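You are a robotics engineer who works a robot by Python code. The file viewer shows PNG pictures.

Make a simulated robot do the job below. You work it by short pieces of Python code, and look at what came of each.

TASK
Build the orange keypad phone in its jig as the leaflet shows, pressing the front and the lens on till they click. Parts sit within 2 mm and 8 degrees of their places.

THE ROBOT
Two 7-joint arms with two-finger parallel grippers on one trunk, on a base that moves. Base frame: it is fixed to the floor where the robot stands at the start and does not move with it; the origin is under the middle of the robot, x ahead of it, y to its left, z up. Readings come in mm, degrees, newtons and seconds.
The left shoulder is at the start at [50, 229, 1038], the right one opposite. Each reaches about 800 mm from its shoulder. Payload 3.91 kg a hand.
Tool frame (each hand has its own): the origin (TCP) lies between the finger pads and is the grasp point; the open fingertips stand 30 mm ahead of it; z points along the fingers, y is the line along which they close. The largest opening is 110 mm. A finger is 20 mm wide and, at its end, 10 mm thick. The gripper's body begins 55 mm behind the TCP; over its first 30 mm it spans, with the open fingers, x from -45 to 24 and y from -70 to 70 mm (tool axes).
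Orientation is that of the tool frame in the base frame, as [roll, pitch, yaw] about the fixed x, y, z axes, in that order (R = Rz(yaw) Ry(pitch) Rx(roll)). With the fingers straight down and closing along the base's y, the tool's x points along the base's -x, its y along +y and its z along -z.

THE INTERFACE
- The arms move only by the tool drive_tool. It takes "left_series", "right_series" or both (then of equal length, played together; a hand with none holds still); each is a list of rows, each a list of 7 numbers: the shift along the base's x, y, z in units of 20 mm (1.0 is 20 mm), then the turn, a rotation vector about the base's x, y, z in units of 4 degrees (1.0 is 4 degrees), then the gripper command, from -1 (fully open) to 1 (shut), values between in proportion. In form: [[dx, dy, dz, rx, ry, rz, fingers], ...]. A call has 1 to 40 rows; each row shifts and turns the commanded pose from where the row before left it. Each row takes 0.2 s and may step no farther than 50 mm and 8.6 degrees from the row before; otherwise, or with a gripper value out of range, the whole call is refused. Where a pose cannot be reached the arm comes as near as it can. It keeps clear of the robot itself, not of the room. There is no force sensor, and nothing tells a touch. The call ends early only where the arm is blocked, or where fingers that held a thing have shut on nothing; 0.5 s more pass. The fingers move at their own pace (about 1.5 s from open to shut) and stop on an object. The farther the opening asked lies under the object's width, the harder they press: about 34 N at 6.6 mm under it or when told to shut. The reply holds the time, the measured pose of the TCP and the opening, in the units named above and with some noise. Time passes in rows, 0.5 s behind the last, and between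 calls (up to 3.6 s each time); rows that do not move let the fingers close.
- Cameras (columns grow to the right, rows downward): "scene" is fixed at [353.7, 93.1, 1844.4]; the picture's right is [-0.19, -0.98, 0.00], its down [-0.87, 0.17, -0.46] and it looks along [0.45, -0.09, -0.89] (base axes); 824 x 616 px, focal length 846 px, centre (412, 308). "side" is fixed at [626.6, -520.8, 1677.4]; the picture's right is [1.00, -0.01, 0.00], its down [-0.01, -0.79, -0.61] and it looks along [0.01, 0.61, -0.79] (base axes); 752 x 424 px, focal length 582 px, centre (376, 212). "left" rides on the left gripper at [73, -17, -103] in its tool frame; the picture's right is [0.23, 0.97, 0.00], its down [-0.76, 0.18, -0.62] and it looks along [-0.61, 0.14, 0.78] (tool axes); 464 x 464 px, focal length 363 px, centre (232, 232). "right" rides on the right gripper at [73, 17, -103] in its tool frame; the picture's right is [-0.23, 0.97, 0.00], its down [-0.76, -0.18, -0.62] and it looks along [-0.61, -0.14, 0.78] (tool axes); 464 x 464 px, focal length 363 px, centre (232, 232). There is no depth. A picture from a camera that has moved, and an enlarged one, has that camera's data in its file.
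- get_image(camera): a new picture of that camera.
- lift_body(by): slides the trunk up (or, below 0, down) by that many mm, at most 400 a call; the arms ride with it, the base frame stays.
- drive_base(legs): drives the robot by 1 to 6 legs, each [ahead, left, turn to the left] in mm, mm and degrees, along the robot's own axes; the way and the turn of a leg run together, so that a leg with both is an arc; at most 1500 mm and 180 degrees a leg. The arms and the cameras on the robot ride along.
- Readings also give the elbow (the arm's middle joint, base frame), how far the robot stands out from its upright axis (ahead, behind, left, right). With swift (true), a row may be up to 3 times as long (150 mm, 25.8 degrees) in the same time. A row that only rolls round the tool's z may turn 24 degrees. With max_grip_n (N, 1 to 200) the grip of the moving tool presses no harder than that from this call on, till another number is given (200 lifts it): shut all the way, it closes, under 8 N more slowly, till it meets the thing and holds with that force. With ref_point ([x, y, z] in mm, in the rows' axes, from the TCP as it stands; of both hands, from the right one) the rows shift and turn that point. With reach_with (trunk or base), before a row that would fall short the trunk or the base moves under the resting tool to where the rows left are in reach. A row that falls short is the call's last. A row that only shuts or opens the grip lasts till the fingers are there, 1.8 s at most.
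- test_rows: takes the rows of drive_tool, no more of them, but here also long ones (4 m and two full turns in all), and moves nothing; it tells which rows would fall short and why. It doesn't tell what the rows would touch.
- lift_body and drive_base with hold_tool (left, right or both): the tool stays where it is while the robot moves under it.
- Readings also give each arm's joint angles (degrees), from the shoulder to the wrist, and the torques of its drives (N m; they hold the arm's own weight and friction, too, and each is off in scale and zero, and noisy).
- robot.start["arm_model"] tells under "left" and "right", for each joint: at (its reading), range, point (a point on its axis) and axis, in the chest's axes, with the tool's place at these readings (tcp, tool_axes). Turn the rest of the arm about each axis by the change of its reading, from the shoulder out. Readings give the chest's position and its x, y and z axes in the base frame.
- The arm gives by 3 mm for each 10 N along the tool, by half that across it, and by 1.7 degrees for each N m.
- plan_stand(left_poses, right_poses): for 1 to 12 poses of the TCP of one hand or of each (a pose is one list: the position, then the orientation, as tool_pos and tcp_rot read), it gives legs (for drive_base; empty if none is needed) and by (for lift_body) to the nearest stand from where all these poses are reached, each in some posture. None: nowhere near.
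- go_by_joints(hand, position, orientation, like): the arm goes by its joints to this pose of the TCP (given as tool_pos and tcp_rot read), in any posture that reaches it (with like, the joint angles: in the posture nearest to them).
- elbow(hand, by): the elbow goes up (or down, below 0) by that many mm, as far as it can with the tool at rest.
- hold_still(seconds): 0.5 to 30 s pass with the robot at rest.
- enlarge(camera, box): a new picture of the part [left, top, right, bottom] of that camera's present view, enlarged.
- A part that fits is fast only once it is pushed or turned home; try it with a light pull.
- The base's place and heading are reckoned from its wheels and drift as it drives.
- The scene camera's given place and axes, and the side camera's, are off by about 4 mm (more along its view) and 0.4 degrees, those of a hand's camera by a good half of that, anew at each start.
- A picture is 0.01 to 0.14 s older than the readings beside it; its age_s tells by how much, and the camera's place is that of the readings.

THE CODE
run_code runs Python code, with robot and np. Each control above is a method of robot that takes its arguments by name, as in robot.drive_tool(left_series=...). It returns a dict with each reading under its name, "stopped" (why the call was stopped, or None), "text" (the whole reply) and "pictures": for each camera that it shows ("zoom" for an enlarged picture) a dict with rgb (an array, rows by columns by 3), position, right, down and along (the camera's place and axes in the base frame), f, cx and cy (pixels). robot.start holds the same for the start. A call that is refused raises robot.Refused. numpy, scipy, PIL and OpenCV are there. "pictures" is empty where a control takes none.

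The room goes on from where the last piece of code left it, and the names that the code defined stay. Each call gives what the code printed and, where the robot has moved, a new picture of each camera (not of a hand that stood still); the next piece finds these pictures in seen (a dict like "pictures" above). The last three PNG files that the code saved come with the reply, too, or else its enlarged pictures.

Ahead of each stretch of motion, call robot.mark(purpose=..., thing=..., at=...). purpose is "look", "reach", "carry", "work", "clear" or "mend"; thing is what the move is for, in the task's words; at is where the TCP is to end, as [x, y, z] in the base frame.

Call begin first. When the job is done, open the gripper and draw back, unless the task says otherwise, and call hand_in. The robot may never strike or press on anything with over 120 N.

Request:
begin()

```text
The code runs in /workdir/runs/start0.
t: 0.0
left_tool_pos: [479.7, 314.5, 1119.4]
left_tcp_rot: [179.9, -0.1, 180.0]
left_width: 110.2
left_joint angles: [-32.9, 142.9, 44.4, 72.7, 131.2, -99.6, 21.0]
left_joint torques: [11.91, 5.34, 4.5, -3.51, 0.01, -0.1, -0.06]
left_elbow: [199.8, 406.5, 1244.7]
right_tool_pos: [324.7, -138.1, 1115.9]
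right_tcp_rot: [179.9, 0.0, 179.9]
right_width: 110.0
right_joint angles: [118.5, 36.7, -70.5, 107.0, -54.1, 115.2, -97.3]
right_joint torques: [10.57, -1.08, 4.21, -2.07, -0.06, -0.08, -0.1]
right_elbow: [276.6, -397.7, 1168.8]
trunk travel left (down, up): [-258.0, 245.0]
robot x, y, heading: [0.5, 0.5, 0.0]
stands out: [525.0, 295.0, 477.0, 465.0]
chest position: [1.1, 0.0, 1038.1]
chest axes: [[1.0, 0.0, 0.0], [0.0, 1.0, 0.0], [0.0, 0.0, 1.0]]
at 0 s; pictures: scene, right, left, side
```

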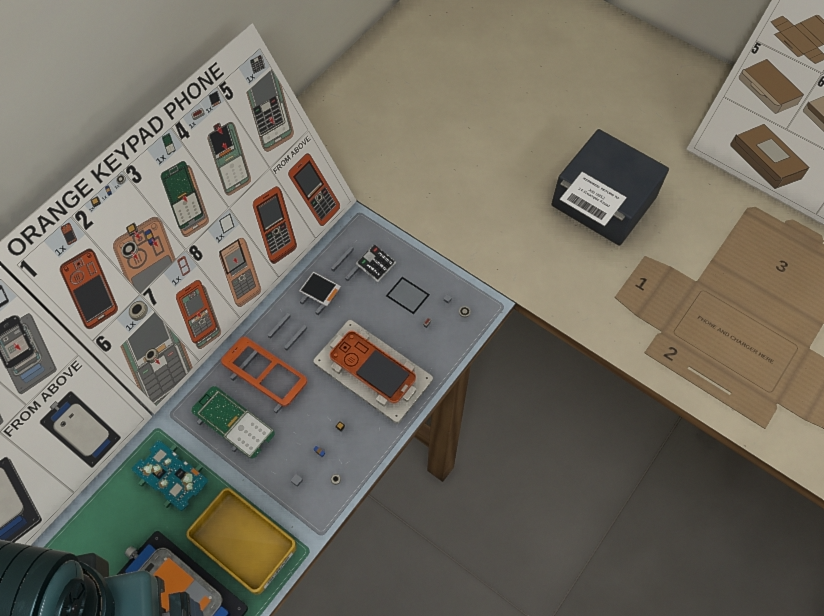

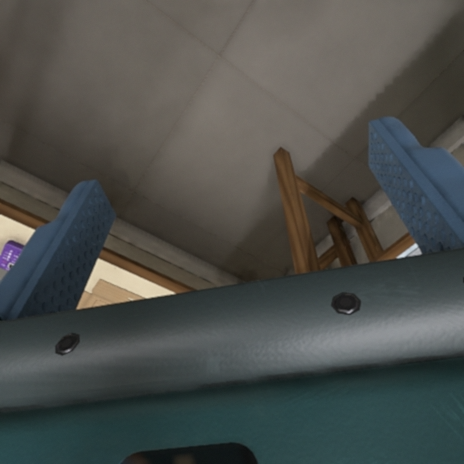

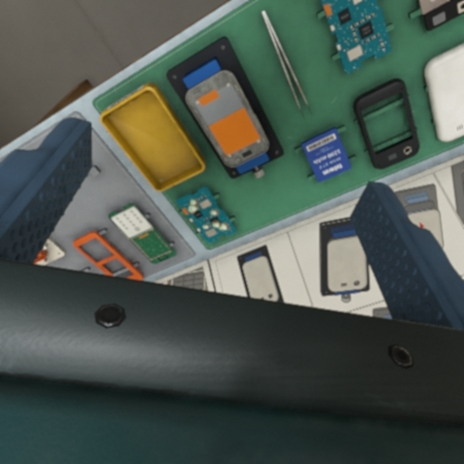

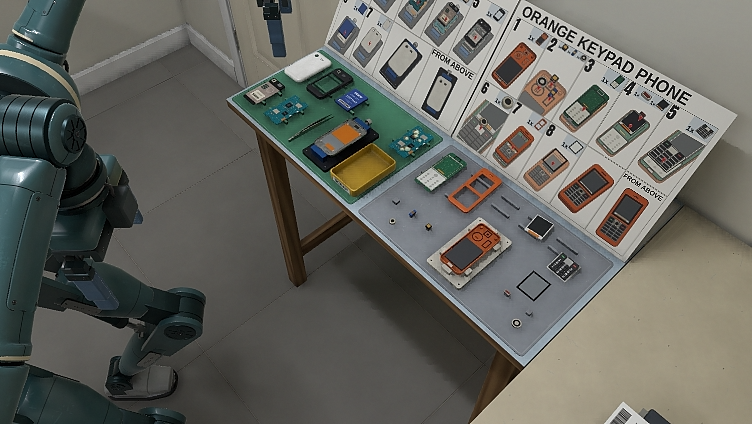

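```python
from PIL import Image
import json
def save(p,name):
    Image.fromarray(p['rgb']).save(name)
def zoom(cam,box,name=None):
    r=robot.enlarge(camera=cam,box=box)
    p=r['pictures']['zoom']
    if name: save(p,name)
    return p
print(robot.start.keys())
print(robot.start['arm_model'])
p=zoom('scene',[0,20,370,420],'a.png')
print({k:(v if k!='rgb' else v.shape) for k,v in p.items()})
p=zoom('side',[450,0,750,270],'b.png')
p=zoom('scene',[170,190,530,550],'c.png')
```

```text
dict_keys(['stopped', 'text', 't', 'left_tool_pos', 'left_tcp_rot', 'left_width', 'left_joint angles', 'left_joint torques', 'left_elbow', 'right_tool_pos', 'right_tcp_rot', 'right_width', 'right_joint angles', 'right_joint torques', 'right_elbow', 'trunk travel left (down, up)', 'robot x, y, heading', 'stands out', 'chest position', 'chest axes', 'pictures', 'arm_model'])
{'left': {'at': [-32.87, 142.89, 44.43, 72.74, 131.2, -99.63, 21.04], 'range': [[-66.0, 170.0], [-23.0, 147.0], [-147.0, 147.0], [2.0, 144.0], [-164.0, 164.0], [-115.0, 115.0], [-172.0, 172.0]], 'point': [[50.0, 164.6, 0.0], [50.0, 229.0, 0.0], [90.3, 285.1, 62.3], [200.8, 404.9, 207.0], [292.4, 385.7, 236.0], [480.1, 313.5, 270.2], [480.2, 313.5, 215.2]], 'axis': [[0.0, -1.0, 0.0], [0.8399, 0.0, -0.5428], [-0.4328, -0.6033, -0.6698], [0.3541, 0.5695, -0.7418], [-0.9201, 0.354, -0.1674], [-0.3591, -0.9333, 0.0], [-0.0001, 0.0, 1.0]], 'slides': [False, False, False, False, False, False, False], 'tcp': [480.2, 313.5, 80.2], 'tool_axes': [[-1.0, 0.0, -0.0001], [0.0, 1.0, 0.0], [0.0001, 0.0, -1.0]]}, 'right': {'at': [118.54, 36.71, -70.51, 107.05, -54.07, 115.16, -97.26], 'range': [[-66.0, 170.0], [-23.0, 147.0], [-147.0, 147.0], [2.0, 144.0], [-164.0, 164.0], [-115.0, 115.0], [-172.0, 172.0]], 'point': [[50.0, -164.6, 0.0],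 [50.0, -229.0, 0.0], [115.5, -284.6, 35.6], [275.0, -399.2, 130.0], [301.4, -320.0, 181.4], [324.8, -136.9, 268.2], [324.8, -136.9, 213.2]], 'axis': [[0.0, -1.0, 0.0], [0.4778, 0.0, -0.8785], [0.7042, -0.5978, 0.383], [-0.6256, -0.2675, 0.7328], [0.1145, 0.8977, 0.4254], [-0.992, 0.1265, 0.0], [0.0, 0.0003, -1.0]], 'slides': [False, False, False, False, False, False, False], 'tcp': [324.8, -136.8, 78.2], 'tool_axes': [[-1.0, 0.0002, 0.0], [0.0002, 1.0, 0.0003], [0.0, 0.0003, -1.0]]}}
{'position': array([ 353.7,   93.1, 1844.4]), 'right': array([-0.1913, -0.9815,  0.    ]), 'down': array([-0.8702,  0.1696, -0.4627]), 'along': array([ 0.4541, -0.0885, -0.8865]), 'f': 1303.2, 'cx': 634.5, 'cy': 443.5, 'age_s': 0.115, 'rgb': (616, 824, 3)}
at 0 s; pictures: a.png, b.png, c.png
```

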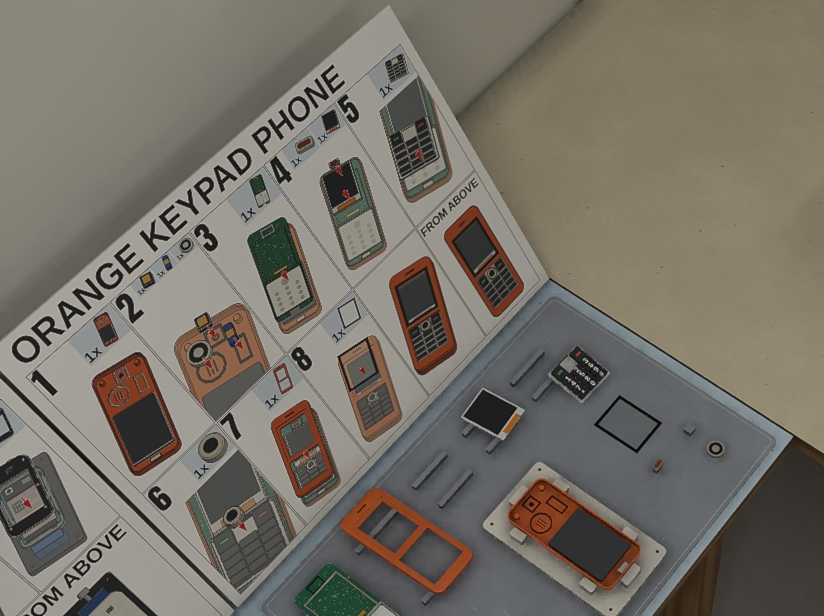

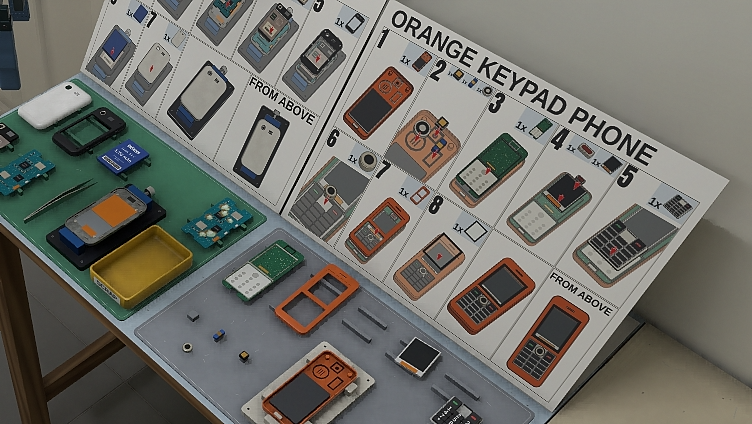

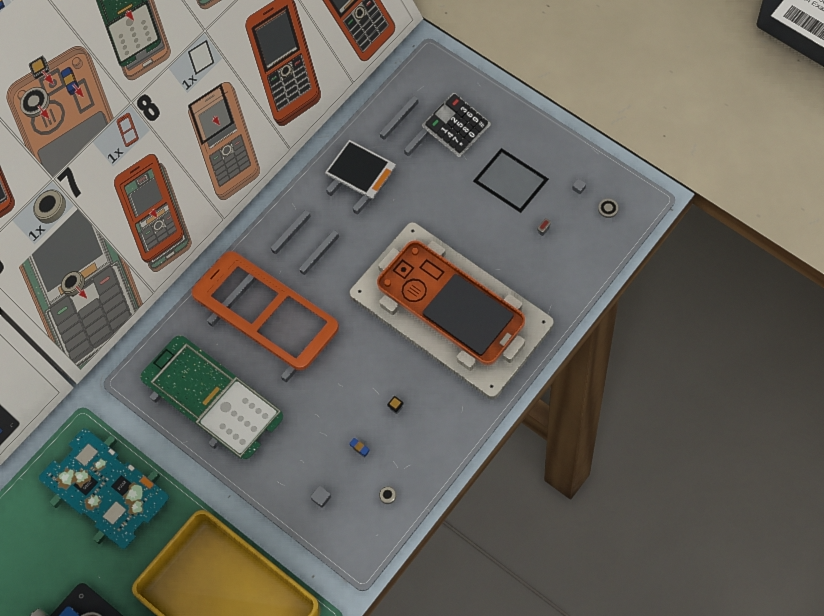

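```python
p=zoom('side',[485,10,610,120],'a.png')
p=zoom('side',[555,40,680,160],'b.png')
p=zoom('side',[445,95,590,200],'c.png')
```

```text
at 0 s; pictures: a.png, b.png, c.png
```

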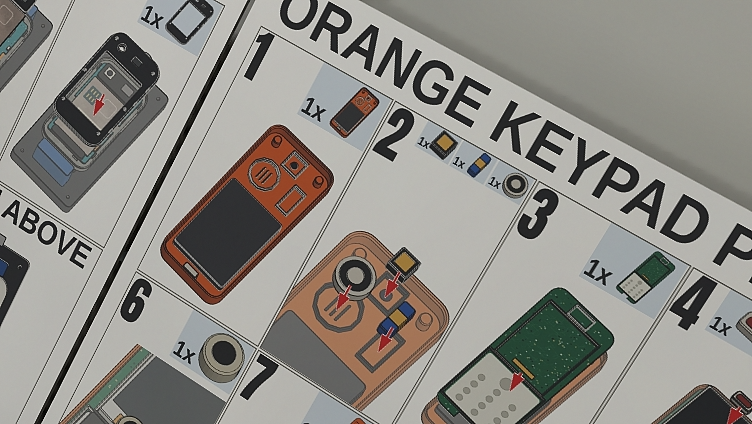

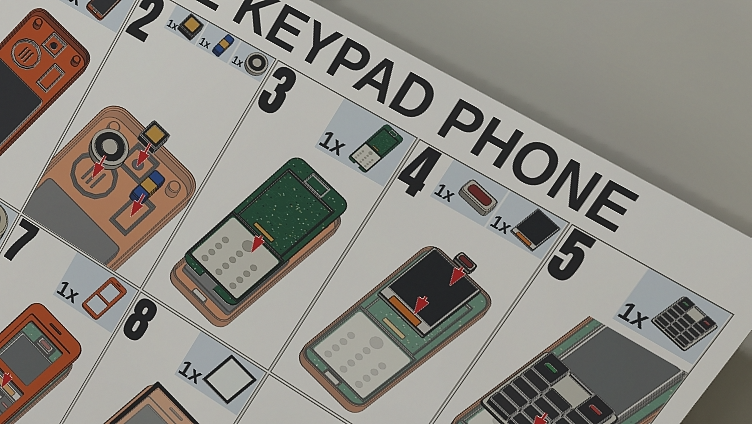

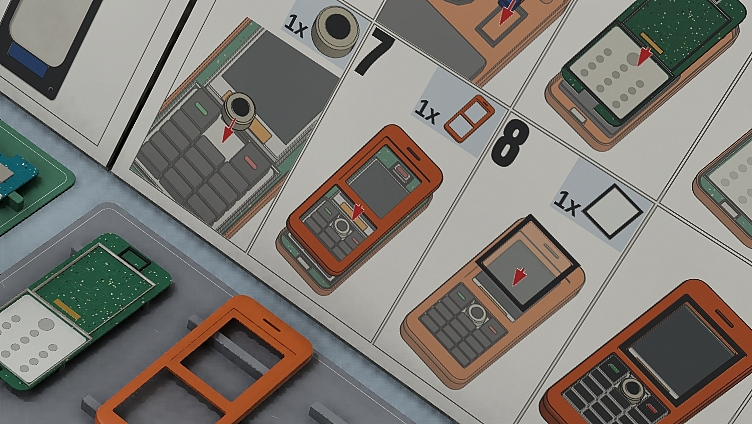

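```python
p=zoom('scene',[70,170,200,300],'a.png')
p=zoom('scene',[170,70,300,200],'b.png')
p=zoom('scene',[100,270,230,410],'c.png')
```

```text
at 0 s; pictures: a.png, b.png, c.png
```

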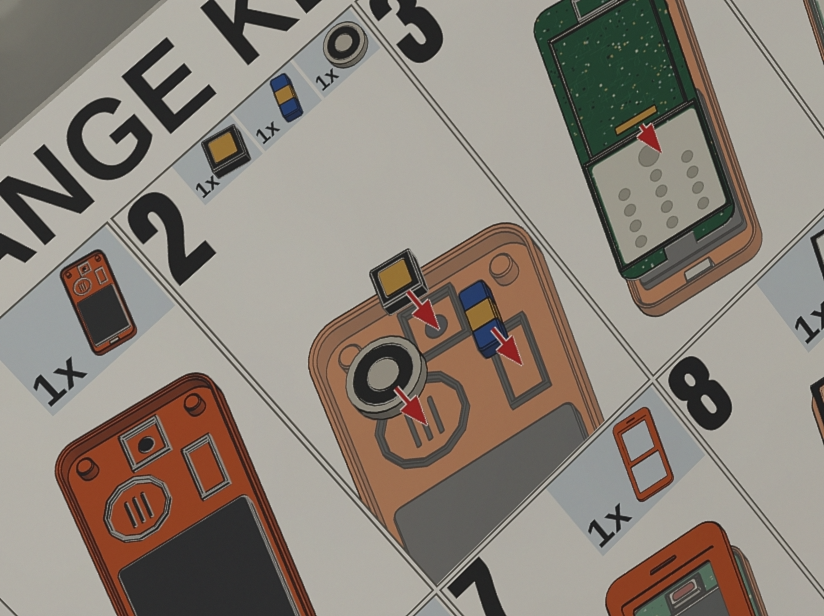

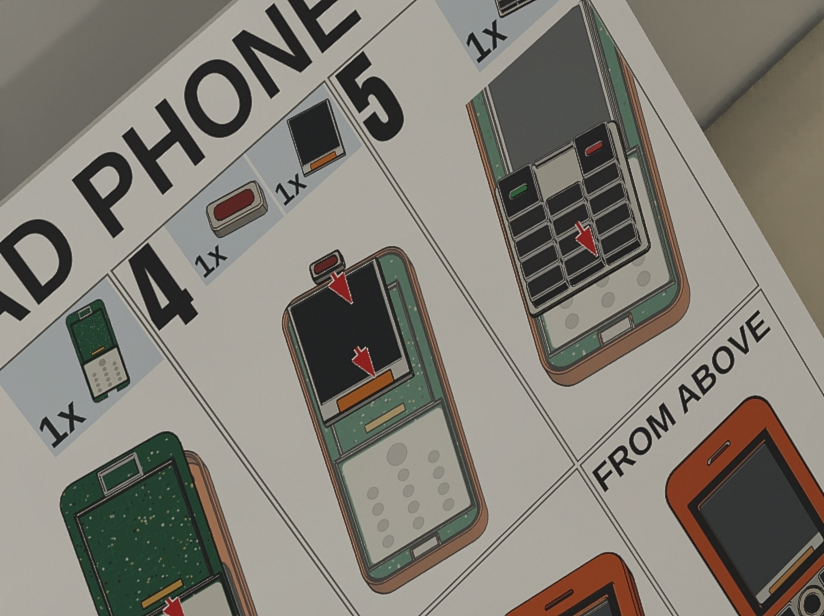

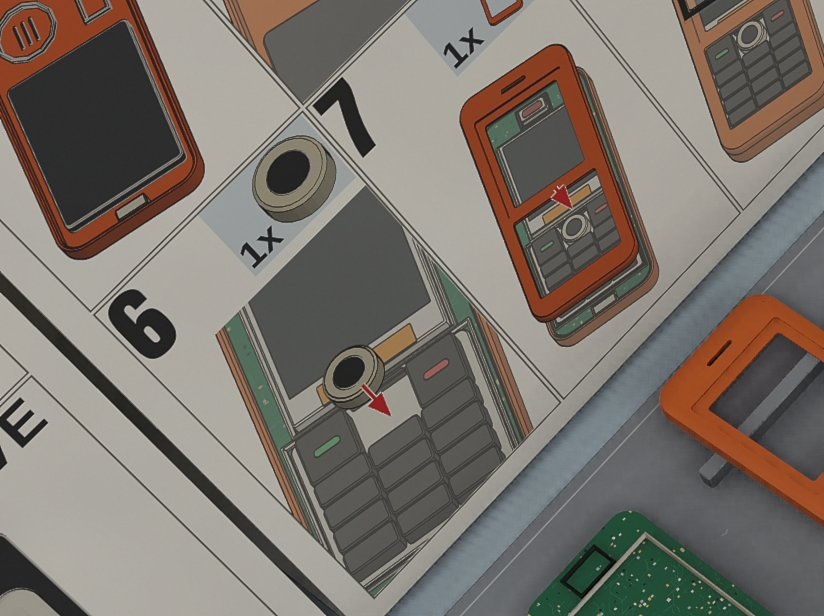

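```python
p=zoom('scene',[305,315,440,425],'a.png')
p=zoom('scene',[345,235,485,340],'b.png')
p=zoom('scene',[260,400,390,500],'c.png')
```

```text
at 0 s; pictures: a.png, b.png, c.png
```

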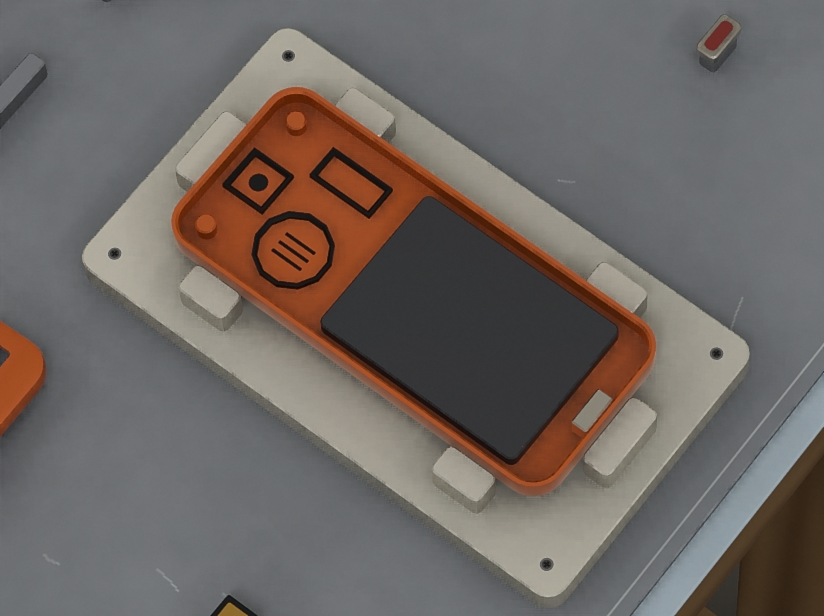

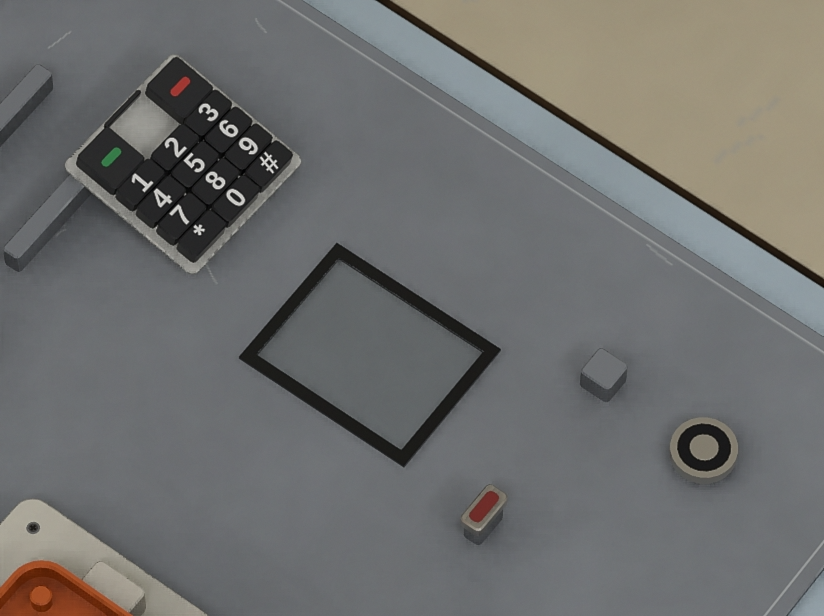

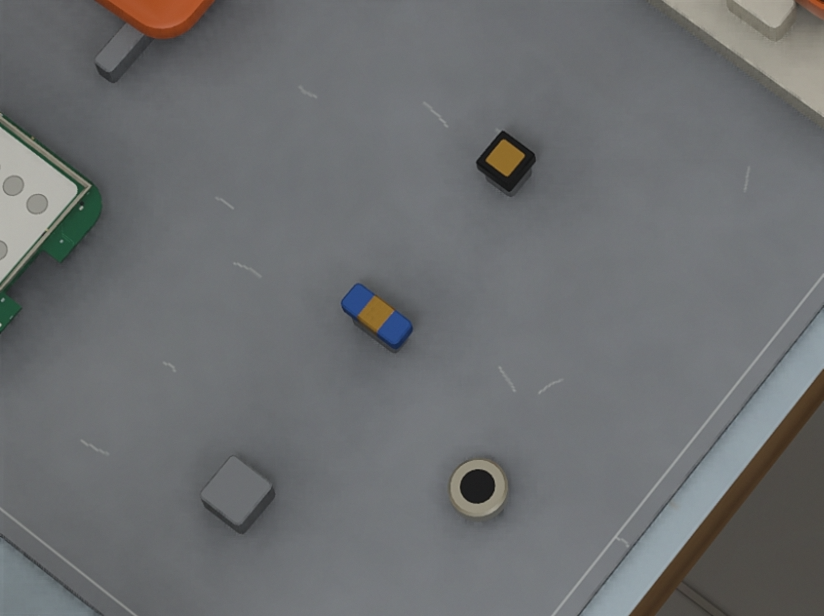

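```python
p=zoom('scene',[175,370,310,470],'a.png')
p=zoom('scene',[205,310,340,415],'b.png')
p=zoom('scene',[275,230,410,335],'c.png')
```

```text
at 0 s; pictures: a.png, b.png, c.png
```

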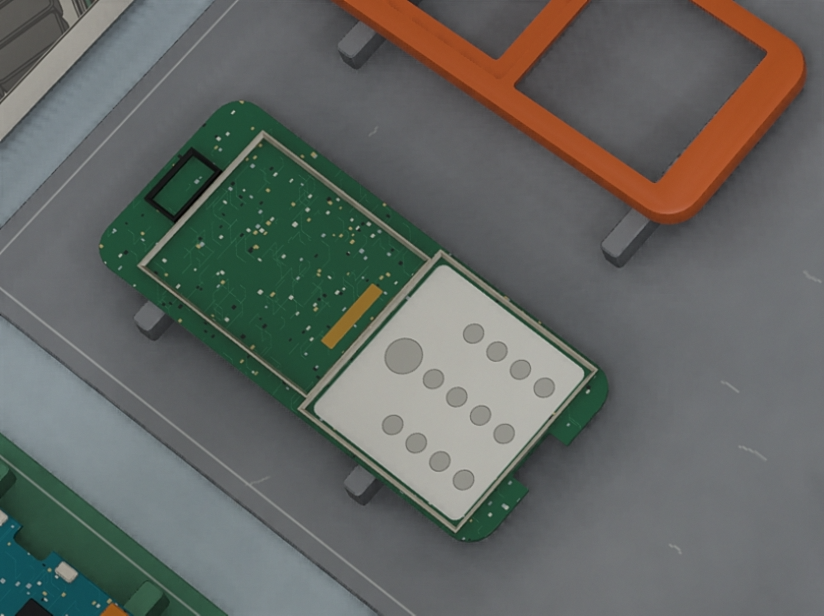

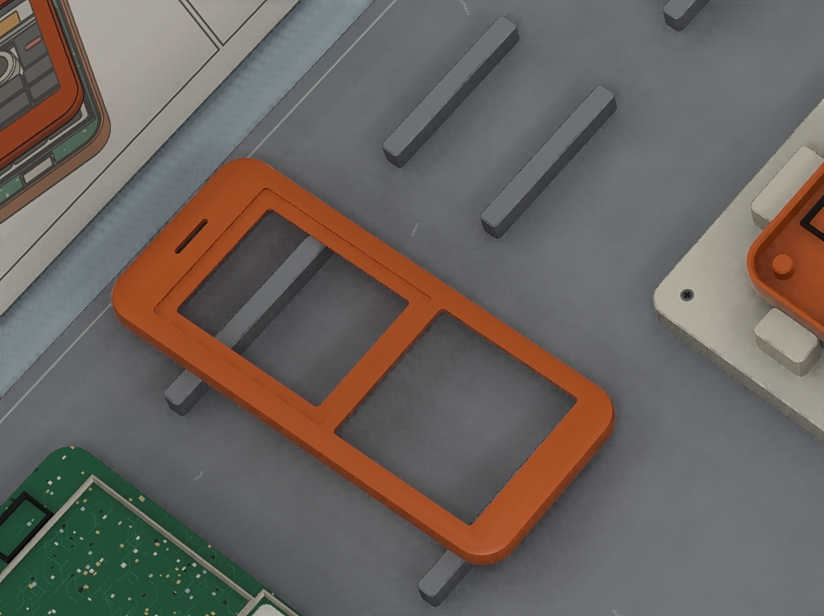

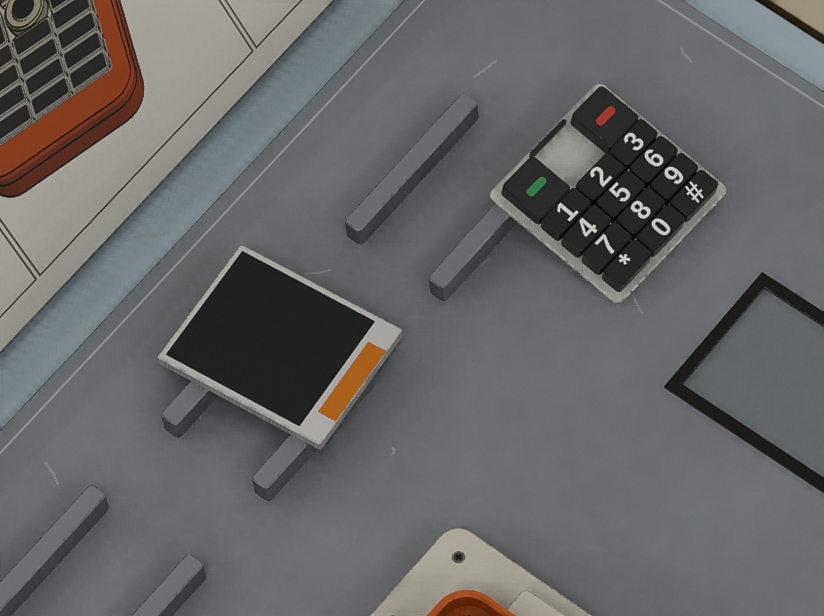

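```python
p=zoom('side',[410,215,535,290],'a.png')
p=zoom('side',[480,240,620,335],'b.png')
p=zoom('side',[380,150,510,235],'c.png')
```

```text
at 0 s; pictures: a.png, b.png, c.png
```

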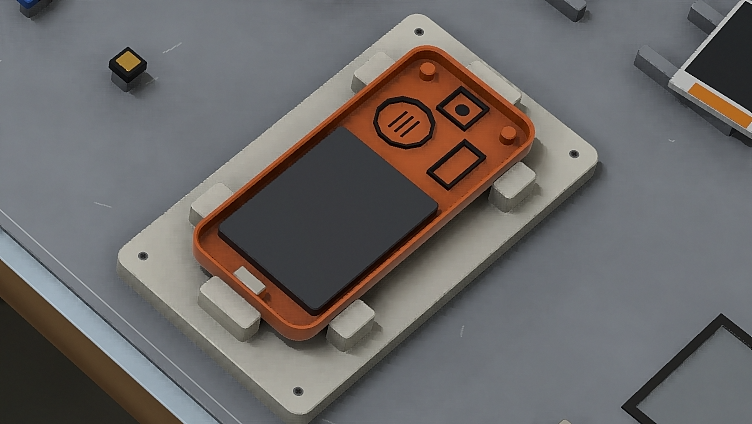

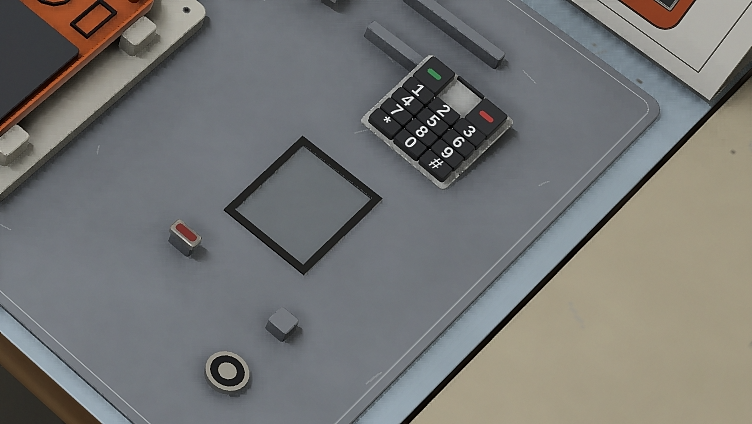

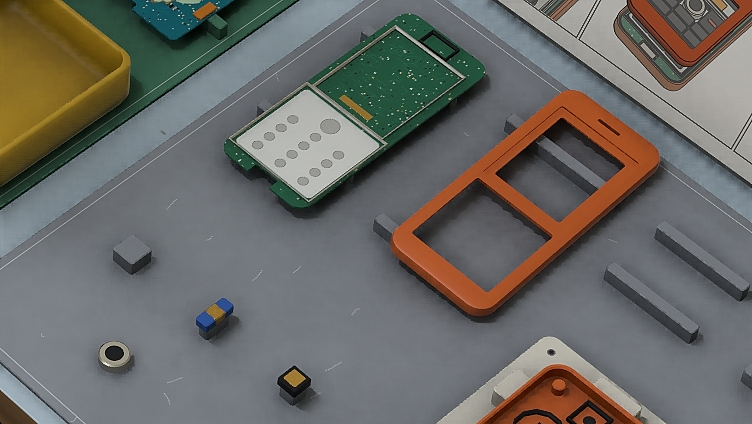

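```python
import cv2
from scipy.spatial.transform import Rotation as Rot
from scipy.optimize import least_squares
np.set_printoptions(precision=2,suppress=True,linewidth=160)
Z={}
Z['s_jig']=zoom('scene',[305,315,440,425])
Z['s_r']=zoom('scene',[345,235,485,340])
Z['s_l']=zoom('scene',[260,400,390,500])
Z['s_pcb']=zoom('scene',[175,370,310,470])
Z['s_front']=zoom('scene',[205,310,340,415])
Z['s_disp']=zoom('scene',[275,230,410,335])
Z['d_jig']=zoom('side',[410,215,535,290])
Z['d_r']=zoom('side',[480,240,620,335])
Z['d_l']=zoom('side',[380,150,510,235])
def ray(p,uv):
    d=np.array(p['along'])+np.array(p['right'])*(uv[0]-p['cx'])/p['f']+np.array(p['down'])*(uv[1]-p['cy'])/p['f']
    return np.array(p['position'],float),d/np.linalg.norm(d)
def proj(p,X):
    X=np.asarray(X,float)-p['position']
    z=X@p['along']
    return np.stack([p['cx']+p['f']*(X@p['right'])/z,p['cy']+p['f']*(X@p['down'])/z],-1)
def tri(*obs):
    A=np.zeros((3,3));b=np.zeros(3);rs=[]
    for p,uv in obs:
        o,d=ray(p,uv);M=np.eye(3)-np.outer(d,d);A+=M;b+=M@o;rs.append((o,d))
    X=np.linalg.solve(A,b)
    return X,max(np.linalg.norm(np.cross(X-o,d)) for o,d in rs)
def onz(p,uv,z):
    o,d=ray(p,uv);return o+d*(z-o[2])/d[2]
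C=[('scr_tr','s_jig',(288,56),'d_jig',(573.5,154)),('scr_tl','s_jig',(114,253),'d_jig',(419,32)),('scr_br','s_jig',(716,353),'d_jig',(297.5,391)),('scr_bl','s_jig',(546,564),'d_jig',(143,256)),
('camhole','s_jig',(258,182.5),'d_jig',(462,110)),('postR','s_jig',(295.5,120),'d_jig',(508,133)),('postL','s_jig',(205,224),'d_jig',(428,68)),
('cam','s_l',(505.5,158),'d_jig',(128,61)),('vib','s_l',(376,313),'d_l',(215,312)),('nav','s_l',(477.5,486),'d_l',(114,353)),
('pedL','s_l',(237,490),'d_l',(132,250)),
('spk','s_r',(704,447),'d_r',(227,371)),('ear','s_r',(484,506),'d_r',(185,232)),('pedR','s_r',(604,369),'d_r',(283,321)),
('lens_tr','s_r',(337,243),'d_r',(382,198)),('lens_tl','s_r',(239,356),'d_r',(303,136)),('lens_br','s_r',(501,349),'d_r',(304,274)),('lens_bl','s_r',(404,465),'d_r',(224,209)),
('kgreen','s_r',(111,157),'d_r',(434,74)),('kred','s_r',(180,87),'d_r',(486,116)),('kstar','s_r',(199,231),'d_r',(387,120)),('khash','s_r',(270,162),'d_r',(436,163)),
('pcb_big','s_pcb',(403.5,356),'d_l',(329.5,126)),('pcb_bl','s_pcb',(463.5,480),'d_l',(258,145)),('pcb_br','s_pcb',(544,387.5),'d_l',(303,181.5)),
('fr_slot','s_front',(191,235),'d_l',(609,126)),('fr_w1','s_front',(577,399),'d_l',(488,292)),('fr_w2','s_front',(272,209),'d_l',(625,167)),
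]
for n,a,ua,b,ub in C:
    X,e=tri((Z[a],ua),(Z[b],ub));print(n,X,round(e,2))
for k in ['scene','side','left','right']:
    print({kk:(v if kk!='rgb' else v.shape) for kk,v in robot.start['pictures'][k].items()})
```

```text
scr_tr [872.3   76.77 808.43] 2.28
scr_tl [828.49 125.85 808.44] 2.19
scr_br [775.41 -10.1  808.99] 2.27
scr_bl [731.57  38.96 808.8 ] 2.06
camhole [836.93  89.26 815.52] 2.15
postR [849.74  77.86 818.93] 2.3
postL [827.06 103.32 819.12] 2.02
cam [731.27 112.46 811.54] 1.9
vib [703.43 143.7  811.24] 1.83
nav [665.2  128.85 805.83] 1.84
pedL [673.29 176.83 807.45] 1.77
spk [865.06 -82.05 804.16] 2.47
ear [856.34 -27.24 811.05] 2.49
pedR [888.61 -62.92 806.62] 2.55
lens_tr [937.44  -7.58 801.59] 2.41
lens_tl [911.77  21.1  801.12] 2.34
lens_br [901.29 -40.61 801.73] 2.4
lens_bl [875.29 -11.93 801.6 ] 2.37
kgreen [965.26  42.53 812.29] 2.43
kred [981.65  22.82 812.16] 2.39
kstar [944.45  24.89 806.4 ] 2.31
khash [959.6    4.7  807.08] 2.43
pcb_big [753.52 237.87 809.09] 1.92
pcb_bl [724.46 228.45 808.63] 1.69
pcb_br [741.17 209.69 808.56] 1.9
fr_slot [863.74 234.92 811.36] 1.97
fr_w1 [807.51 153.74 809.43] 1.92
fr_w2 [868.2  216.41 808.18] 2.08
{'position': array([ 353.7,   93.1, 1844.4]), 'right': array([-0.19, -0.98,  0.  ]), 'down': array([-0.87,  0.17, -0.46]), 'along': array([ 0.45, -0.09, -0.89]), 'f': 846.2, 'cx': 412.0, 'cy': 308.0, 'age_s': 0.115, 'rgb': (616, 824, 3)}
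{'position': array([ 626.6, -520.8, 1677.4]), 'right': array([ 1.  , -0.01,  0.  ]), 'down': array([-0.01, -0.79, -0.61]), 'along': array([ 0.01,  0.61, -0.79]), 'f': 582.5, 'cx': 376.0, 'cy': 212.0, 'age_s': 0.134, 'rgb': (424, 752, 3)}
{'position': array([ 406.4,  296.2, 1221.7]), 'right': array([-0.23,  0.97,  0.  ]), 'down': array([0.76, 0.18, 0.62]), 'along': array([ 0.61,  0.14, -0.78]), 'f': 363.1, 'cx': 232.0, 'cy': 232.0, 'age_s': 0.129, 'rgb': (464, 464, 3)}
{'position': array([ 251.8, -119.8, 1219.9]), 'right': array([0.23, 0.97, 0.  ]), 'down': array([ 0.76, -0.18,  0.62]), 'along': array([ 0.61, -0.14, -0.78]), 'f': 363.1, 'cx': 232.0, 'cy': 232.0, 'age_s': 0.116, 'rgb': (464, 464, 3)}
at 0 s; pictures: 026_zoom.png, 027_zoom.png, 028_zoom.png
```

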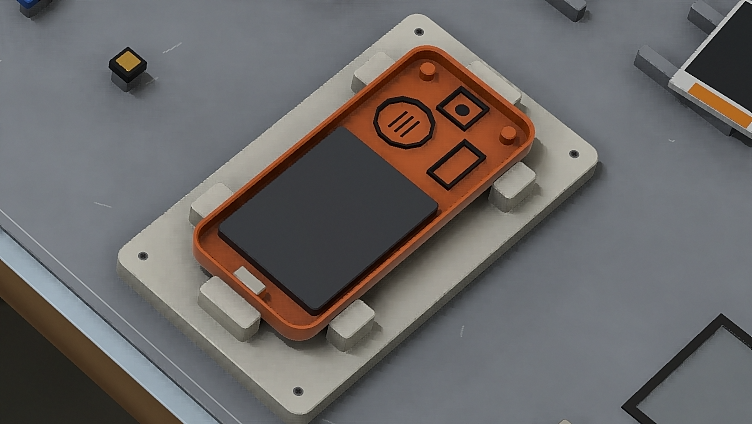

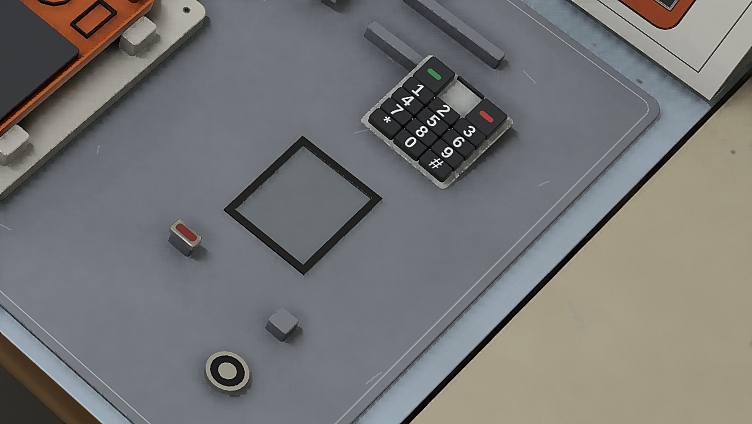

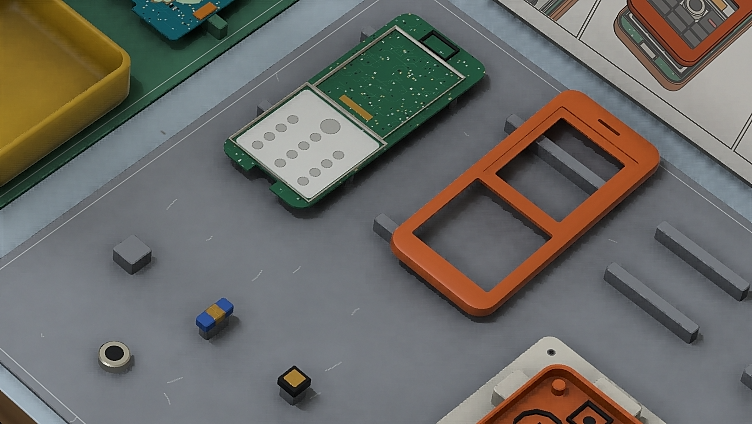

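```python
p=zoom('side',[0,200,300,424],'a.png')
p=zoom('side',[40,240,165,330],'b.png')
p=zoom('side',[215,0,340,70],'c.png')
S=robot.start['pictures']['scene'];D=robot.start['pictures']['side']
for n,cam,uv in [('corner',S,(516,305)),('edge',S,(272,612)),('beige edge',S,(822,497)),('backcorner',S,(357,201)),('backedge',S,(152,415)),('leftend',D,(226,99))]:
    print(n,onz(cam,uv,799))
print('leaflet top',tri((S,(251,24)),(D,(737,114))))
```

```text
corner [ 866.06 -154.68  799.  ]
edge [525.62 226.98 799.  ]
beige edge [ 530.13 -462.61  799.  ]
backcorner [1081.66   34.83  799.  ]
backedge [799.34 352.53 799.  ]
leftend [300.86 475.65 799.  ]
leaflet top (array([1187.5 ,  136.98, 1062.53]), np.float64(2.0391385835910185))
at 0 s; pictures: a.png, b.png, c.png
```

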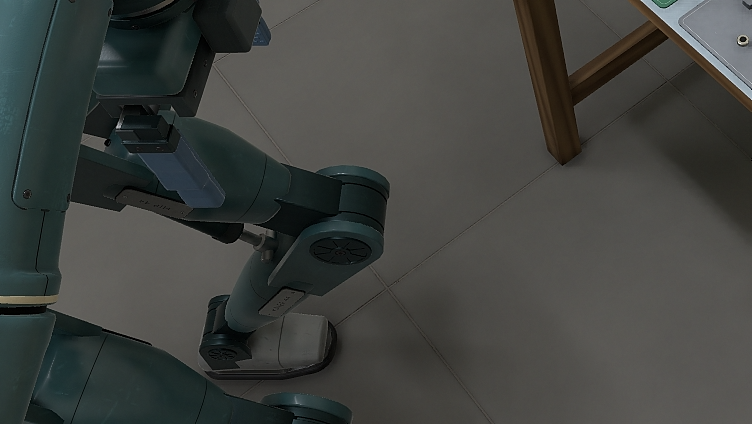

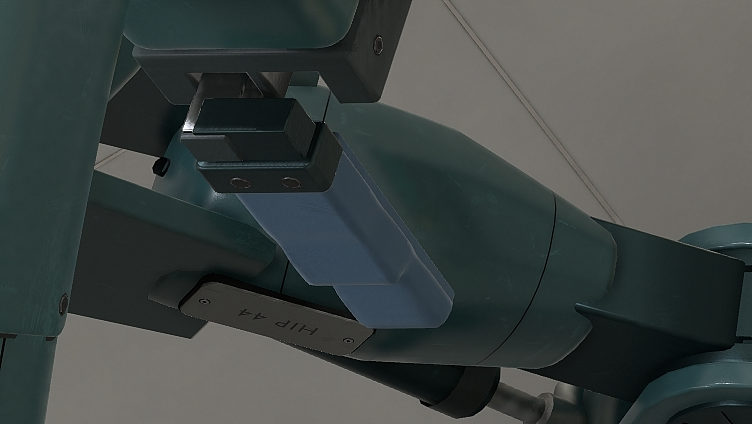

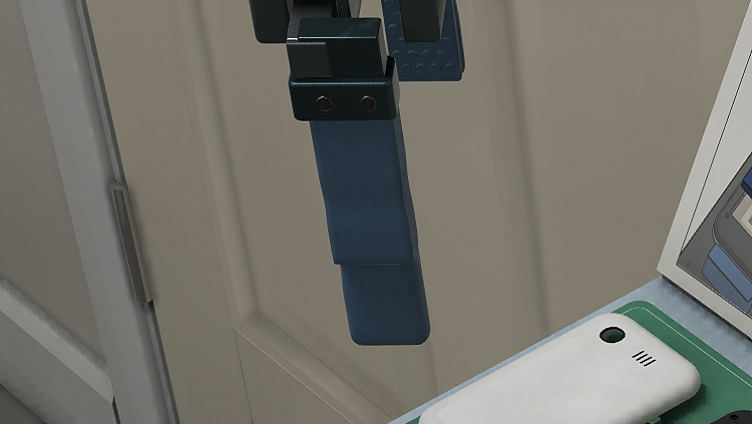

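```python
from scipy import ndimage as ndi
def zoomavg(cam,box,n=3):
    ps=[zoom(cam,box) for _ in range(n)]
    p=dict(ps[0]);p['rgb']=np.mean([q['rgb'].astype(float) for q in ps],0).round().astype(np.uint8);p['cam']=cam
    for k in ['position','right','down','along']: p[k]=np.mean([q[k] for q in ps],0)
    return p
for k in Z: Z[k]['cam']='scene' if k[0]=='s' else 'side'
def blob(p,uv,r):
    # centroid of a blob that differs from its surround (ring at radius r)
    im=p['rgb'].astype(float);uv=np.array(uv,float)
    for it in range(3):
        x0,y0=int(round(uv[0])),int(round(uv[1]));R=int(r+2)
        sub=im[y0-R:y0+R+1,x0-R:x0+R+1];yy,xx=np.mgrid[y0-R:y0+R+1,x0-R:x0+R+1]
        d=np.hypot(xx-uv[0],yy-uv[1])
        bg=np.median(sub[(d>r-1)&(d<r+1)],0)
        df=np.linalg.norm(sub-bg,axis=2);hi=np.percentile(df[d<r*0.5],60)
        w=np.clip((df/hi-0.3)/0.4,0,1)*(d<r)
        lab,n=ndi.label(w>0);l=np.bincount(lab[(d<r*0.5)&(lab>0)]).argmax()
        w=w*(lab==l);w=np.maximum(w,ndi.binary_fill_holes(w>=1))
        uv=np.array([(w*xx).sum(),(w*yy).sum()])/w.sum()
    return uv+0.5
OBS=[] # name, picture, uv
def add(n,k,uv,r=None):
    p=Z[k] if isinstance(k,str) else k
    q=blob(p,uv,r) if r else np.array(uv,float)
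    OBS.append((n,p,q));return q
for n,a,ua,b,ub in C:
    r={'scr':10,'camhole':13,'pcb_big':23,'pcb_bl':14,'pcb_br':14,'nav':24,'spk':19,'kgreen':17,'kred':17,'cam':22}
    rr=10 if n.startswith('scr') else r.get(n)
    if rr:
        print(n,add(n,a,ua,rr)-ua,add(n,b,ub,rr*(0.7 if b=='d_jig' and n!='cam' else 0.54))-ub)
dots_s=[(392.5,425),(416,443),(440,461.5),(433.5,379),(457,397),(480.5,415.5),(504,434),(473.5,333.5),(497,351.5),(520.5,369.5)]
for i,uv in enumerate(dots_s):
    q=add('dot%d'%i,'s_pcb',uv,14)
    X=onz(Z['s_pcb'],q,808.8);X0=onz(Z['s_pcb'],(403.5,356),808.8)
    g=proj(Z['d_l'],X)-proj(Z['d_l'],X0)+(329.5,126)
    print(i,q-uv,add('dot%d'%i,'d_l',g,7.5)-g)
print(np.array(Z['s_jig']['right'])*1000)
```

```text
scr_tr [0.42 0.03] [0.71 0.08]
scr_tl [0.64 0.69] [ 0.17 -0.01]
scr_br [0.49 0.65] [0.67 0.4 ]
scr_bl [0.68 0.43] [0.18 0.01]
camhole [0.47 0.02] [0.36 0.17]
cam [-0.17 -0.18] [0.23 0.13]
nav [0.1 0.4] [0.42 0.22]
spk [0.2  0.38] [ 0.42 -0.22]
kgreen [0.35 0.1 ] [0.4  0.25]
kred [ 0.27 -0.43] [0.37 0.53]
pcb_big [0.15 0.16] [0.73 0.47]
pcb_bl [ 0.06 -0.  ] [-0.26  0.01]
pcb_br [0.25 0.27] [-0.05 -0.35]
0 [ 0.19 -0.05] [1.04 0.27]
1 [0.19 0.19] [1.13 0.17]
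2 [-0.12 -0.04] [1.11 0.19]
3 [0.04 0.1 ] [0.98 0.33]
4 [-0.2   0.13] [0.92 0.25]
5 [ 0.09 -0.06] [0.86 0.24]
6 [ 0.13 -0.24] [0.76 0.23]
7 [0.13 0.09] [0.69 0.41]
8 [-0.03  0.04] [0.77 0.25]
9 [-0.14  0.19] [0.63 0.39]
[-191.3 -981.5    0. ]
at 0 s; pictures: none, as the robot has not moved
```

```python
CAL={'scene':np.zeros(6),'side':np.zeros(6)}
def cor(p,cal=None):
    c=(cal or CAL)[p['cam']];R=Rot.from_rotvec(np.radians(c[3:])).as_matrix()
    q=dict(p);q['position']=np.array(p['position'])+c[:3]
    for k in ['right','down','along']:q[k]=R@np.array(p[k])
    return q
names=sorted({o[0] for o in OBS})
def pts(cal):
    return {n:tri(*[(cor(p,cal),uv) for m,p,uv in OBS if m==n])[0] for n in names}
def res(x):
    cal={'scene':x[:6],'side':x[6:]};P=pts(cal);r=[]
    for n,p,uv in OBS:
        r+=list((proj(cor(p,cal),P[n])-uv)/0.25)
    r+=list(x[[0,1,2,6,7,8]]/3)+list(x[[3,4,5,9,10,11]]/0.3)
    zs=np.array([P[n][2] for n in names if n.startswith('scr')]);r+=list((zs-zs.mean())/0.08)
    return np.array(r)
s=least_squares(res,np.zeros(12));print(s.x,np.sqrt(np.mean(s.fun**2)))
CAL={'scene':s.x[:6],'side':s.x[6:]};P=pts(CAL)
O=np.mean([P[n] for n in names if n.startswith('scr')],0)
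U=P['scr_tr']+P['scr_tl']-P['scr_br']-P['scr_bl'];TH=np.arctan2(U[1],U[0]);print(O,np.degrees(TH))
RJ=Rot.from_euler('z',TH).as_matrix();OJ=np.array([O[0],O[1],O[2]-8])
def toJ(X):return (np.asarray(X)-OJ)@RJ
def frJ(x):return np.asarray(x)@RJ.T+OJ
for n in names:print(n,toJ(P[n]))
for n,a,ua,b,ub in C:
    X,e=tri((cor(Z[a]),np.add(ua,.3)),(cor(Z[b]),np.add(ub,.3)));print(n,toJ(X),round(e,2))
# cameras expressed in the jig frame (u,v,h)
def camJ(p):
    q=cor(p);q['position']=toJ(q['position'])
    for k in ['right','down','along']:q[k]=q[k]@RJ
    return q
def ortho(q,uc,vc,h,half=(60,35),s=8,grid=5):
    # rows: +u up ; cols: +v left
    H,W=int(2*half[0]*s),int(2*half[1]*s)
    uu=uc+half[0]-(np.arange(H)+.5)/s;vv=vc+half[1]-(np.arange(W)+.5)/s
    VV,UU=np.meshgrid(vv,uu);HH=h(UU,VV) if callable(h) else np.full_like(UU,h)
    uv=proj(q,np.stack([UU,VV,HH],-1))-0.5
    im=cv2.remap(q['rgb'],uv[...,0].astype('f4'),uv[...,1].astype('f4'),cv2.INTER_CUBIC)
    if grid:
        ov=im.copy()
        for u in np.arange(np.ceil((uc-half[0])/grid)*grid,uc+half[0],grid):
            y=int(round((uc+half[0]-u)*s-.5));cv2.line(ov,(0,y),(W,y),(0,255,255),1)
        for v in np.arange(np.ceil((vc-half[1])/grid)*grid,vc+half[1],grid):
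            x=int(round((vc+half[1]-v)*s-.5));cv2.line(ov,(x,0),(x,H),(0,255,255),1)
        im=cv2.addWeighted(im,.8,ov,.2,0)
        for u in np.arange(np.ceil((uc-half[0])/grid)*grid,uc+half[0],grid):
            cv2.putText(im,'%g'%u,(0,int((uc+half[0]-u)*s)+4),0,.35,(255,255,0),1)
        for v in np.arange(np.ceil((vc-half[1])/grid)*grid,vc+half[1],grid):
            cv2.putText(im,'%g'%v,(int((vc+half[1]-v)*s)-8,10),0,.35,(255,255,0),1)
    return im
def sv(name,*ims):
    H=max(i.shape[0] for i in ims)
    Image.fromarray(np.hstack([np.pad(i,((0,H-i.shape[0]),(0,4),(0,0))) for i in ims])).save(name)
def bright(im,g=0.7):return (255*(im/255.)**g).astype(np.uint8)
sv('a.png',bright(ortho(camJ(Z['s_jig']),0,0,15)),bright(ortho(camJ(Z['d_jig']),0,0,15)))
```

```text
[ 0.03  0.25 -0.9  -0.1   0.18 -0.07 -0.03 -0.25  0.9  -0.11 -0.07  0.08] 0.6949457097900391
[800.6   56.33 806.72] 41.876700716562254
cam [-16.    87.94  10.67]
camhole [46.97 -0.   15.05]
dot0 [ 75.93 178.99   8.01]
dot1 [ 69.35 178.97   8.03]
dot2 [ 62.74 178.93   8.  ]
dot3 [ 75.91 166.36   8.01]
dot4 [ 69.33 166.37   8.05]
dot5 [ 62.65 166.36   8.05]
dot6 [ 56.03 166.39   8.06]
dot7 [ 75.91 153.8    8.05]
dot8 [ 69.32 153.8    8.1 ]
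dot9 [ 62.71 153.83   8.03]
kgreen [ 111.21 -120.51   12.07]
kred [ 110.29 -146.22   11.91]
nav [-54.23 144.34   4.61]
pcb_big [ 84.3  166.4    8.02]
pcb_bl [ 56.12 178.94   7.98]
pcb_br [ 56.01 153.81   8.11]
scr_bl [-65.    32.97   8.03]
scr_br [-64.98 -32.97   7.97]
scr_tl [64.99 32.97  7.99]
scr_tr [ 64.99 -32.97   8.02]
spk [ -46.28 -146.4     3.61]
scr_tr [ 64.96 -32.91   7.9 ] 0.05
scr_tl [65.13 32.92  7.79] 0.08
scr_br [-65.01 -32.93   8.08] 0.11
scr_bl [-64.89  32.95   7.8 ] 0.02
camhole [47.01  0.03 14.91] 0.01
postR [ 48.93 -17.03  18.36] 0.13
postL [49.05 17.1  18.51] 0.09
cam [-16.06  87.92  10.61] 0.06
vib [-15.92 129.8   10.2 ] 0.05
nav [-54.28 144.31   4.65] 0.01
pedL [-16.24 174.65   6.32] 0.04
spk [ -46.3  -146.48    3.4 ] 0.09
ear [-16.22 -99.79  10.35] 0.19
pedR [ -16.03 -147.94    5.97] 0.15
lens_tr [  57.15 -139.28    1.14] 0.03
lens_tl [  57.2  -100.78    0.61] 0.02
lens_br [   8.27 -139.78    1.13] 0.0
lens_bl [   8.07 -101.04    0.94] 0.04
kgreen [ 111.21 -120.49   12.01] 0.01
kred [ 110.24 -146.11   11.92] 0.07
kstar [  84.   -119.76    6.03] 0.1
khash [  81.79 -144.91    6.74] 0.02
pcb_big [ 84.13 166.46   8.23] 0.05
pcb_bl [ 56.25 178.87   7.69] 0.14
pcb_br [ 56.16 153.73   7.66] 0.02
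fr_slot [164.02  90.6   10.86] 0.08
fr_w1 [68.14 67.71  8.72] 0.12
fr_w2 [155.01  73.83   7.67] 0.0
at 0 s; pictures: a.png
```

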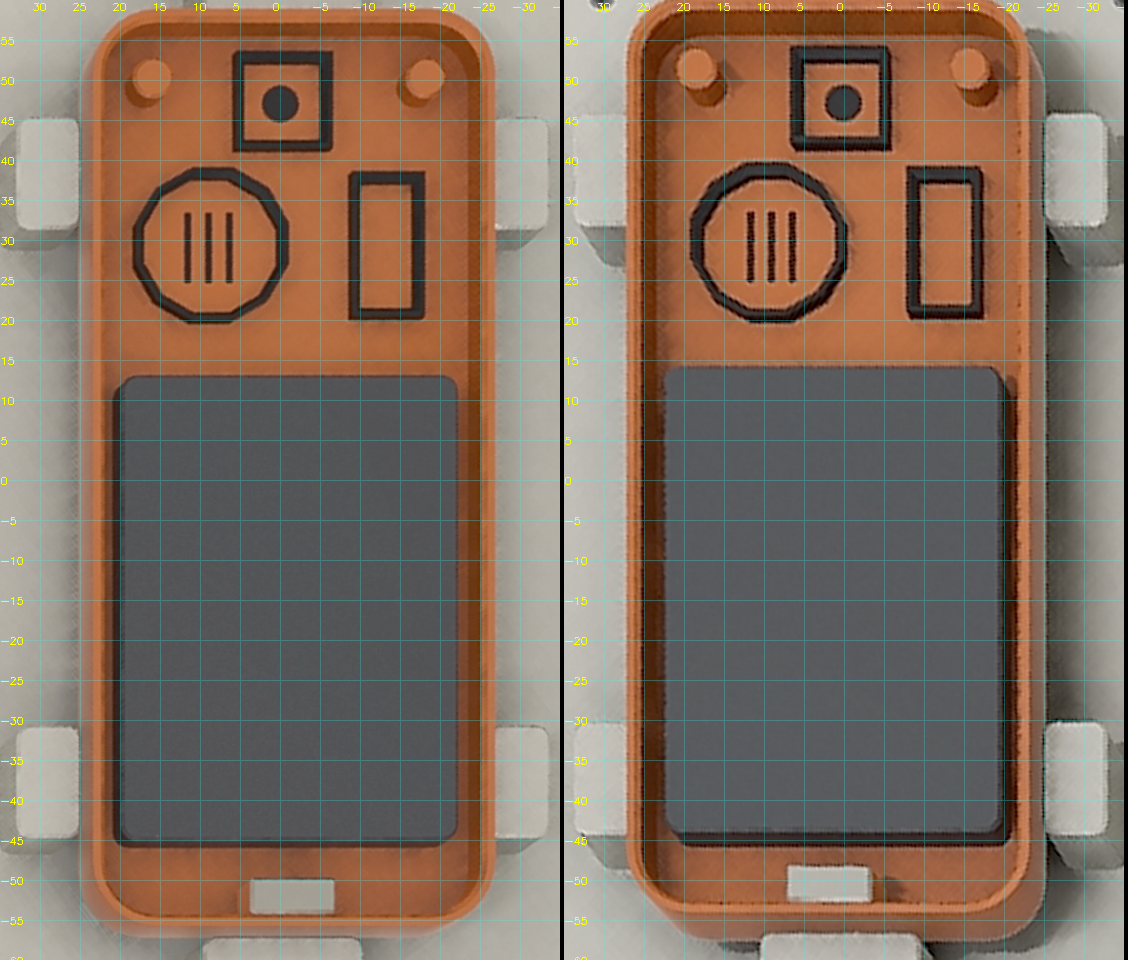

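```python
BASEP={k:dict(robot.start['pictures'][k],cam=k) for k in ['scene','side']}
def look(cam,X,z=6,n=2):
    q=camJ(BASEP[cam]);c=proj(q,X);H,W=q['rgb'].shape[:2]
    w,h=W/z/2,H/z/2
    c=np.clip(c,[w,h],[W-w,H-h])
    return zoomavg(cam,[int(round(c[0]-w)),int(round(c[1]-h)),int(round(c[0]+w)),int(round(c[1]+h))],n)
def both(X,half=(10,10),s=20,grid=2,g=.7):
    a=look('scene',X);b=look('side',X)
    return [bright(ortho(camJ(p),X[0],X[1],X[2],half,s,grid),g) for p in (a,b)]
ims=[both(X,(9,9),18) for X in [(-16,88,10.6),(-16,130,10.2),(-46.3,-146.4,3.5),(-16,-100,10.3)]]
sv('a.png',*[np.vstack(i) for i in ims])
ims=[both(X,(11,11),15) for X in [(-54.2,144.3,4.6),(47,0,15),(29,9,15),(29,-13,15)]]
sv('b.png',*[np.vstack(i) for i in ims])
sv('c.png',*both((-30,105,0),(45,35),8,5))
```

```text
at 0 s; pictures: a.png, b.png, c.png
```

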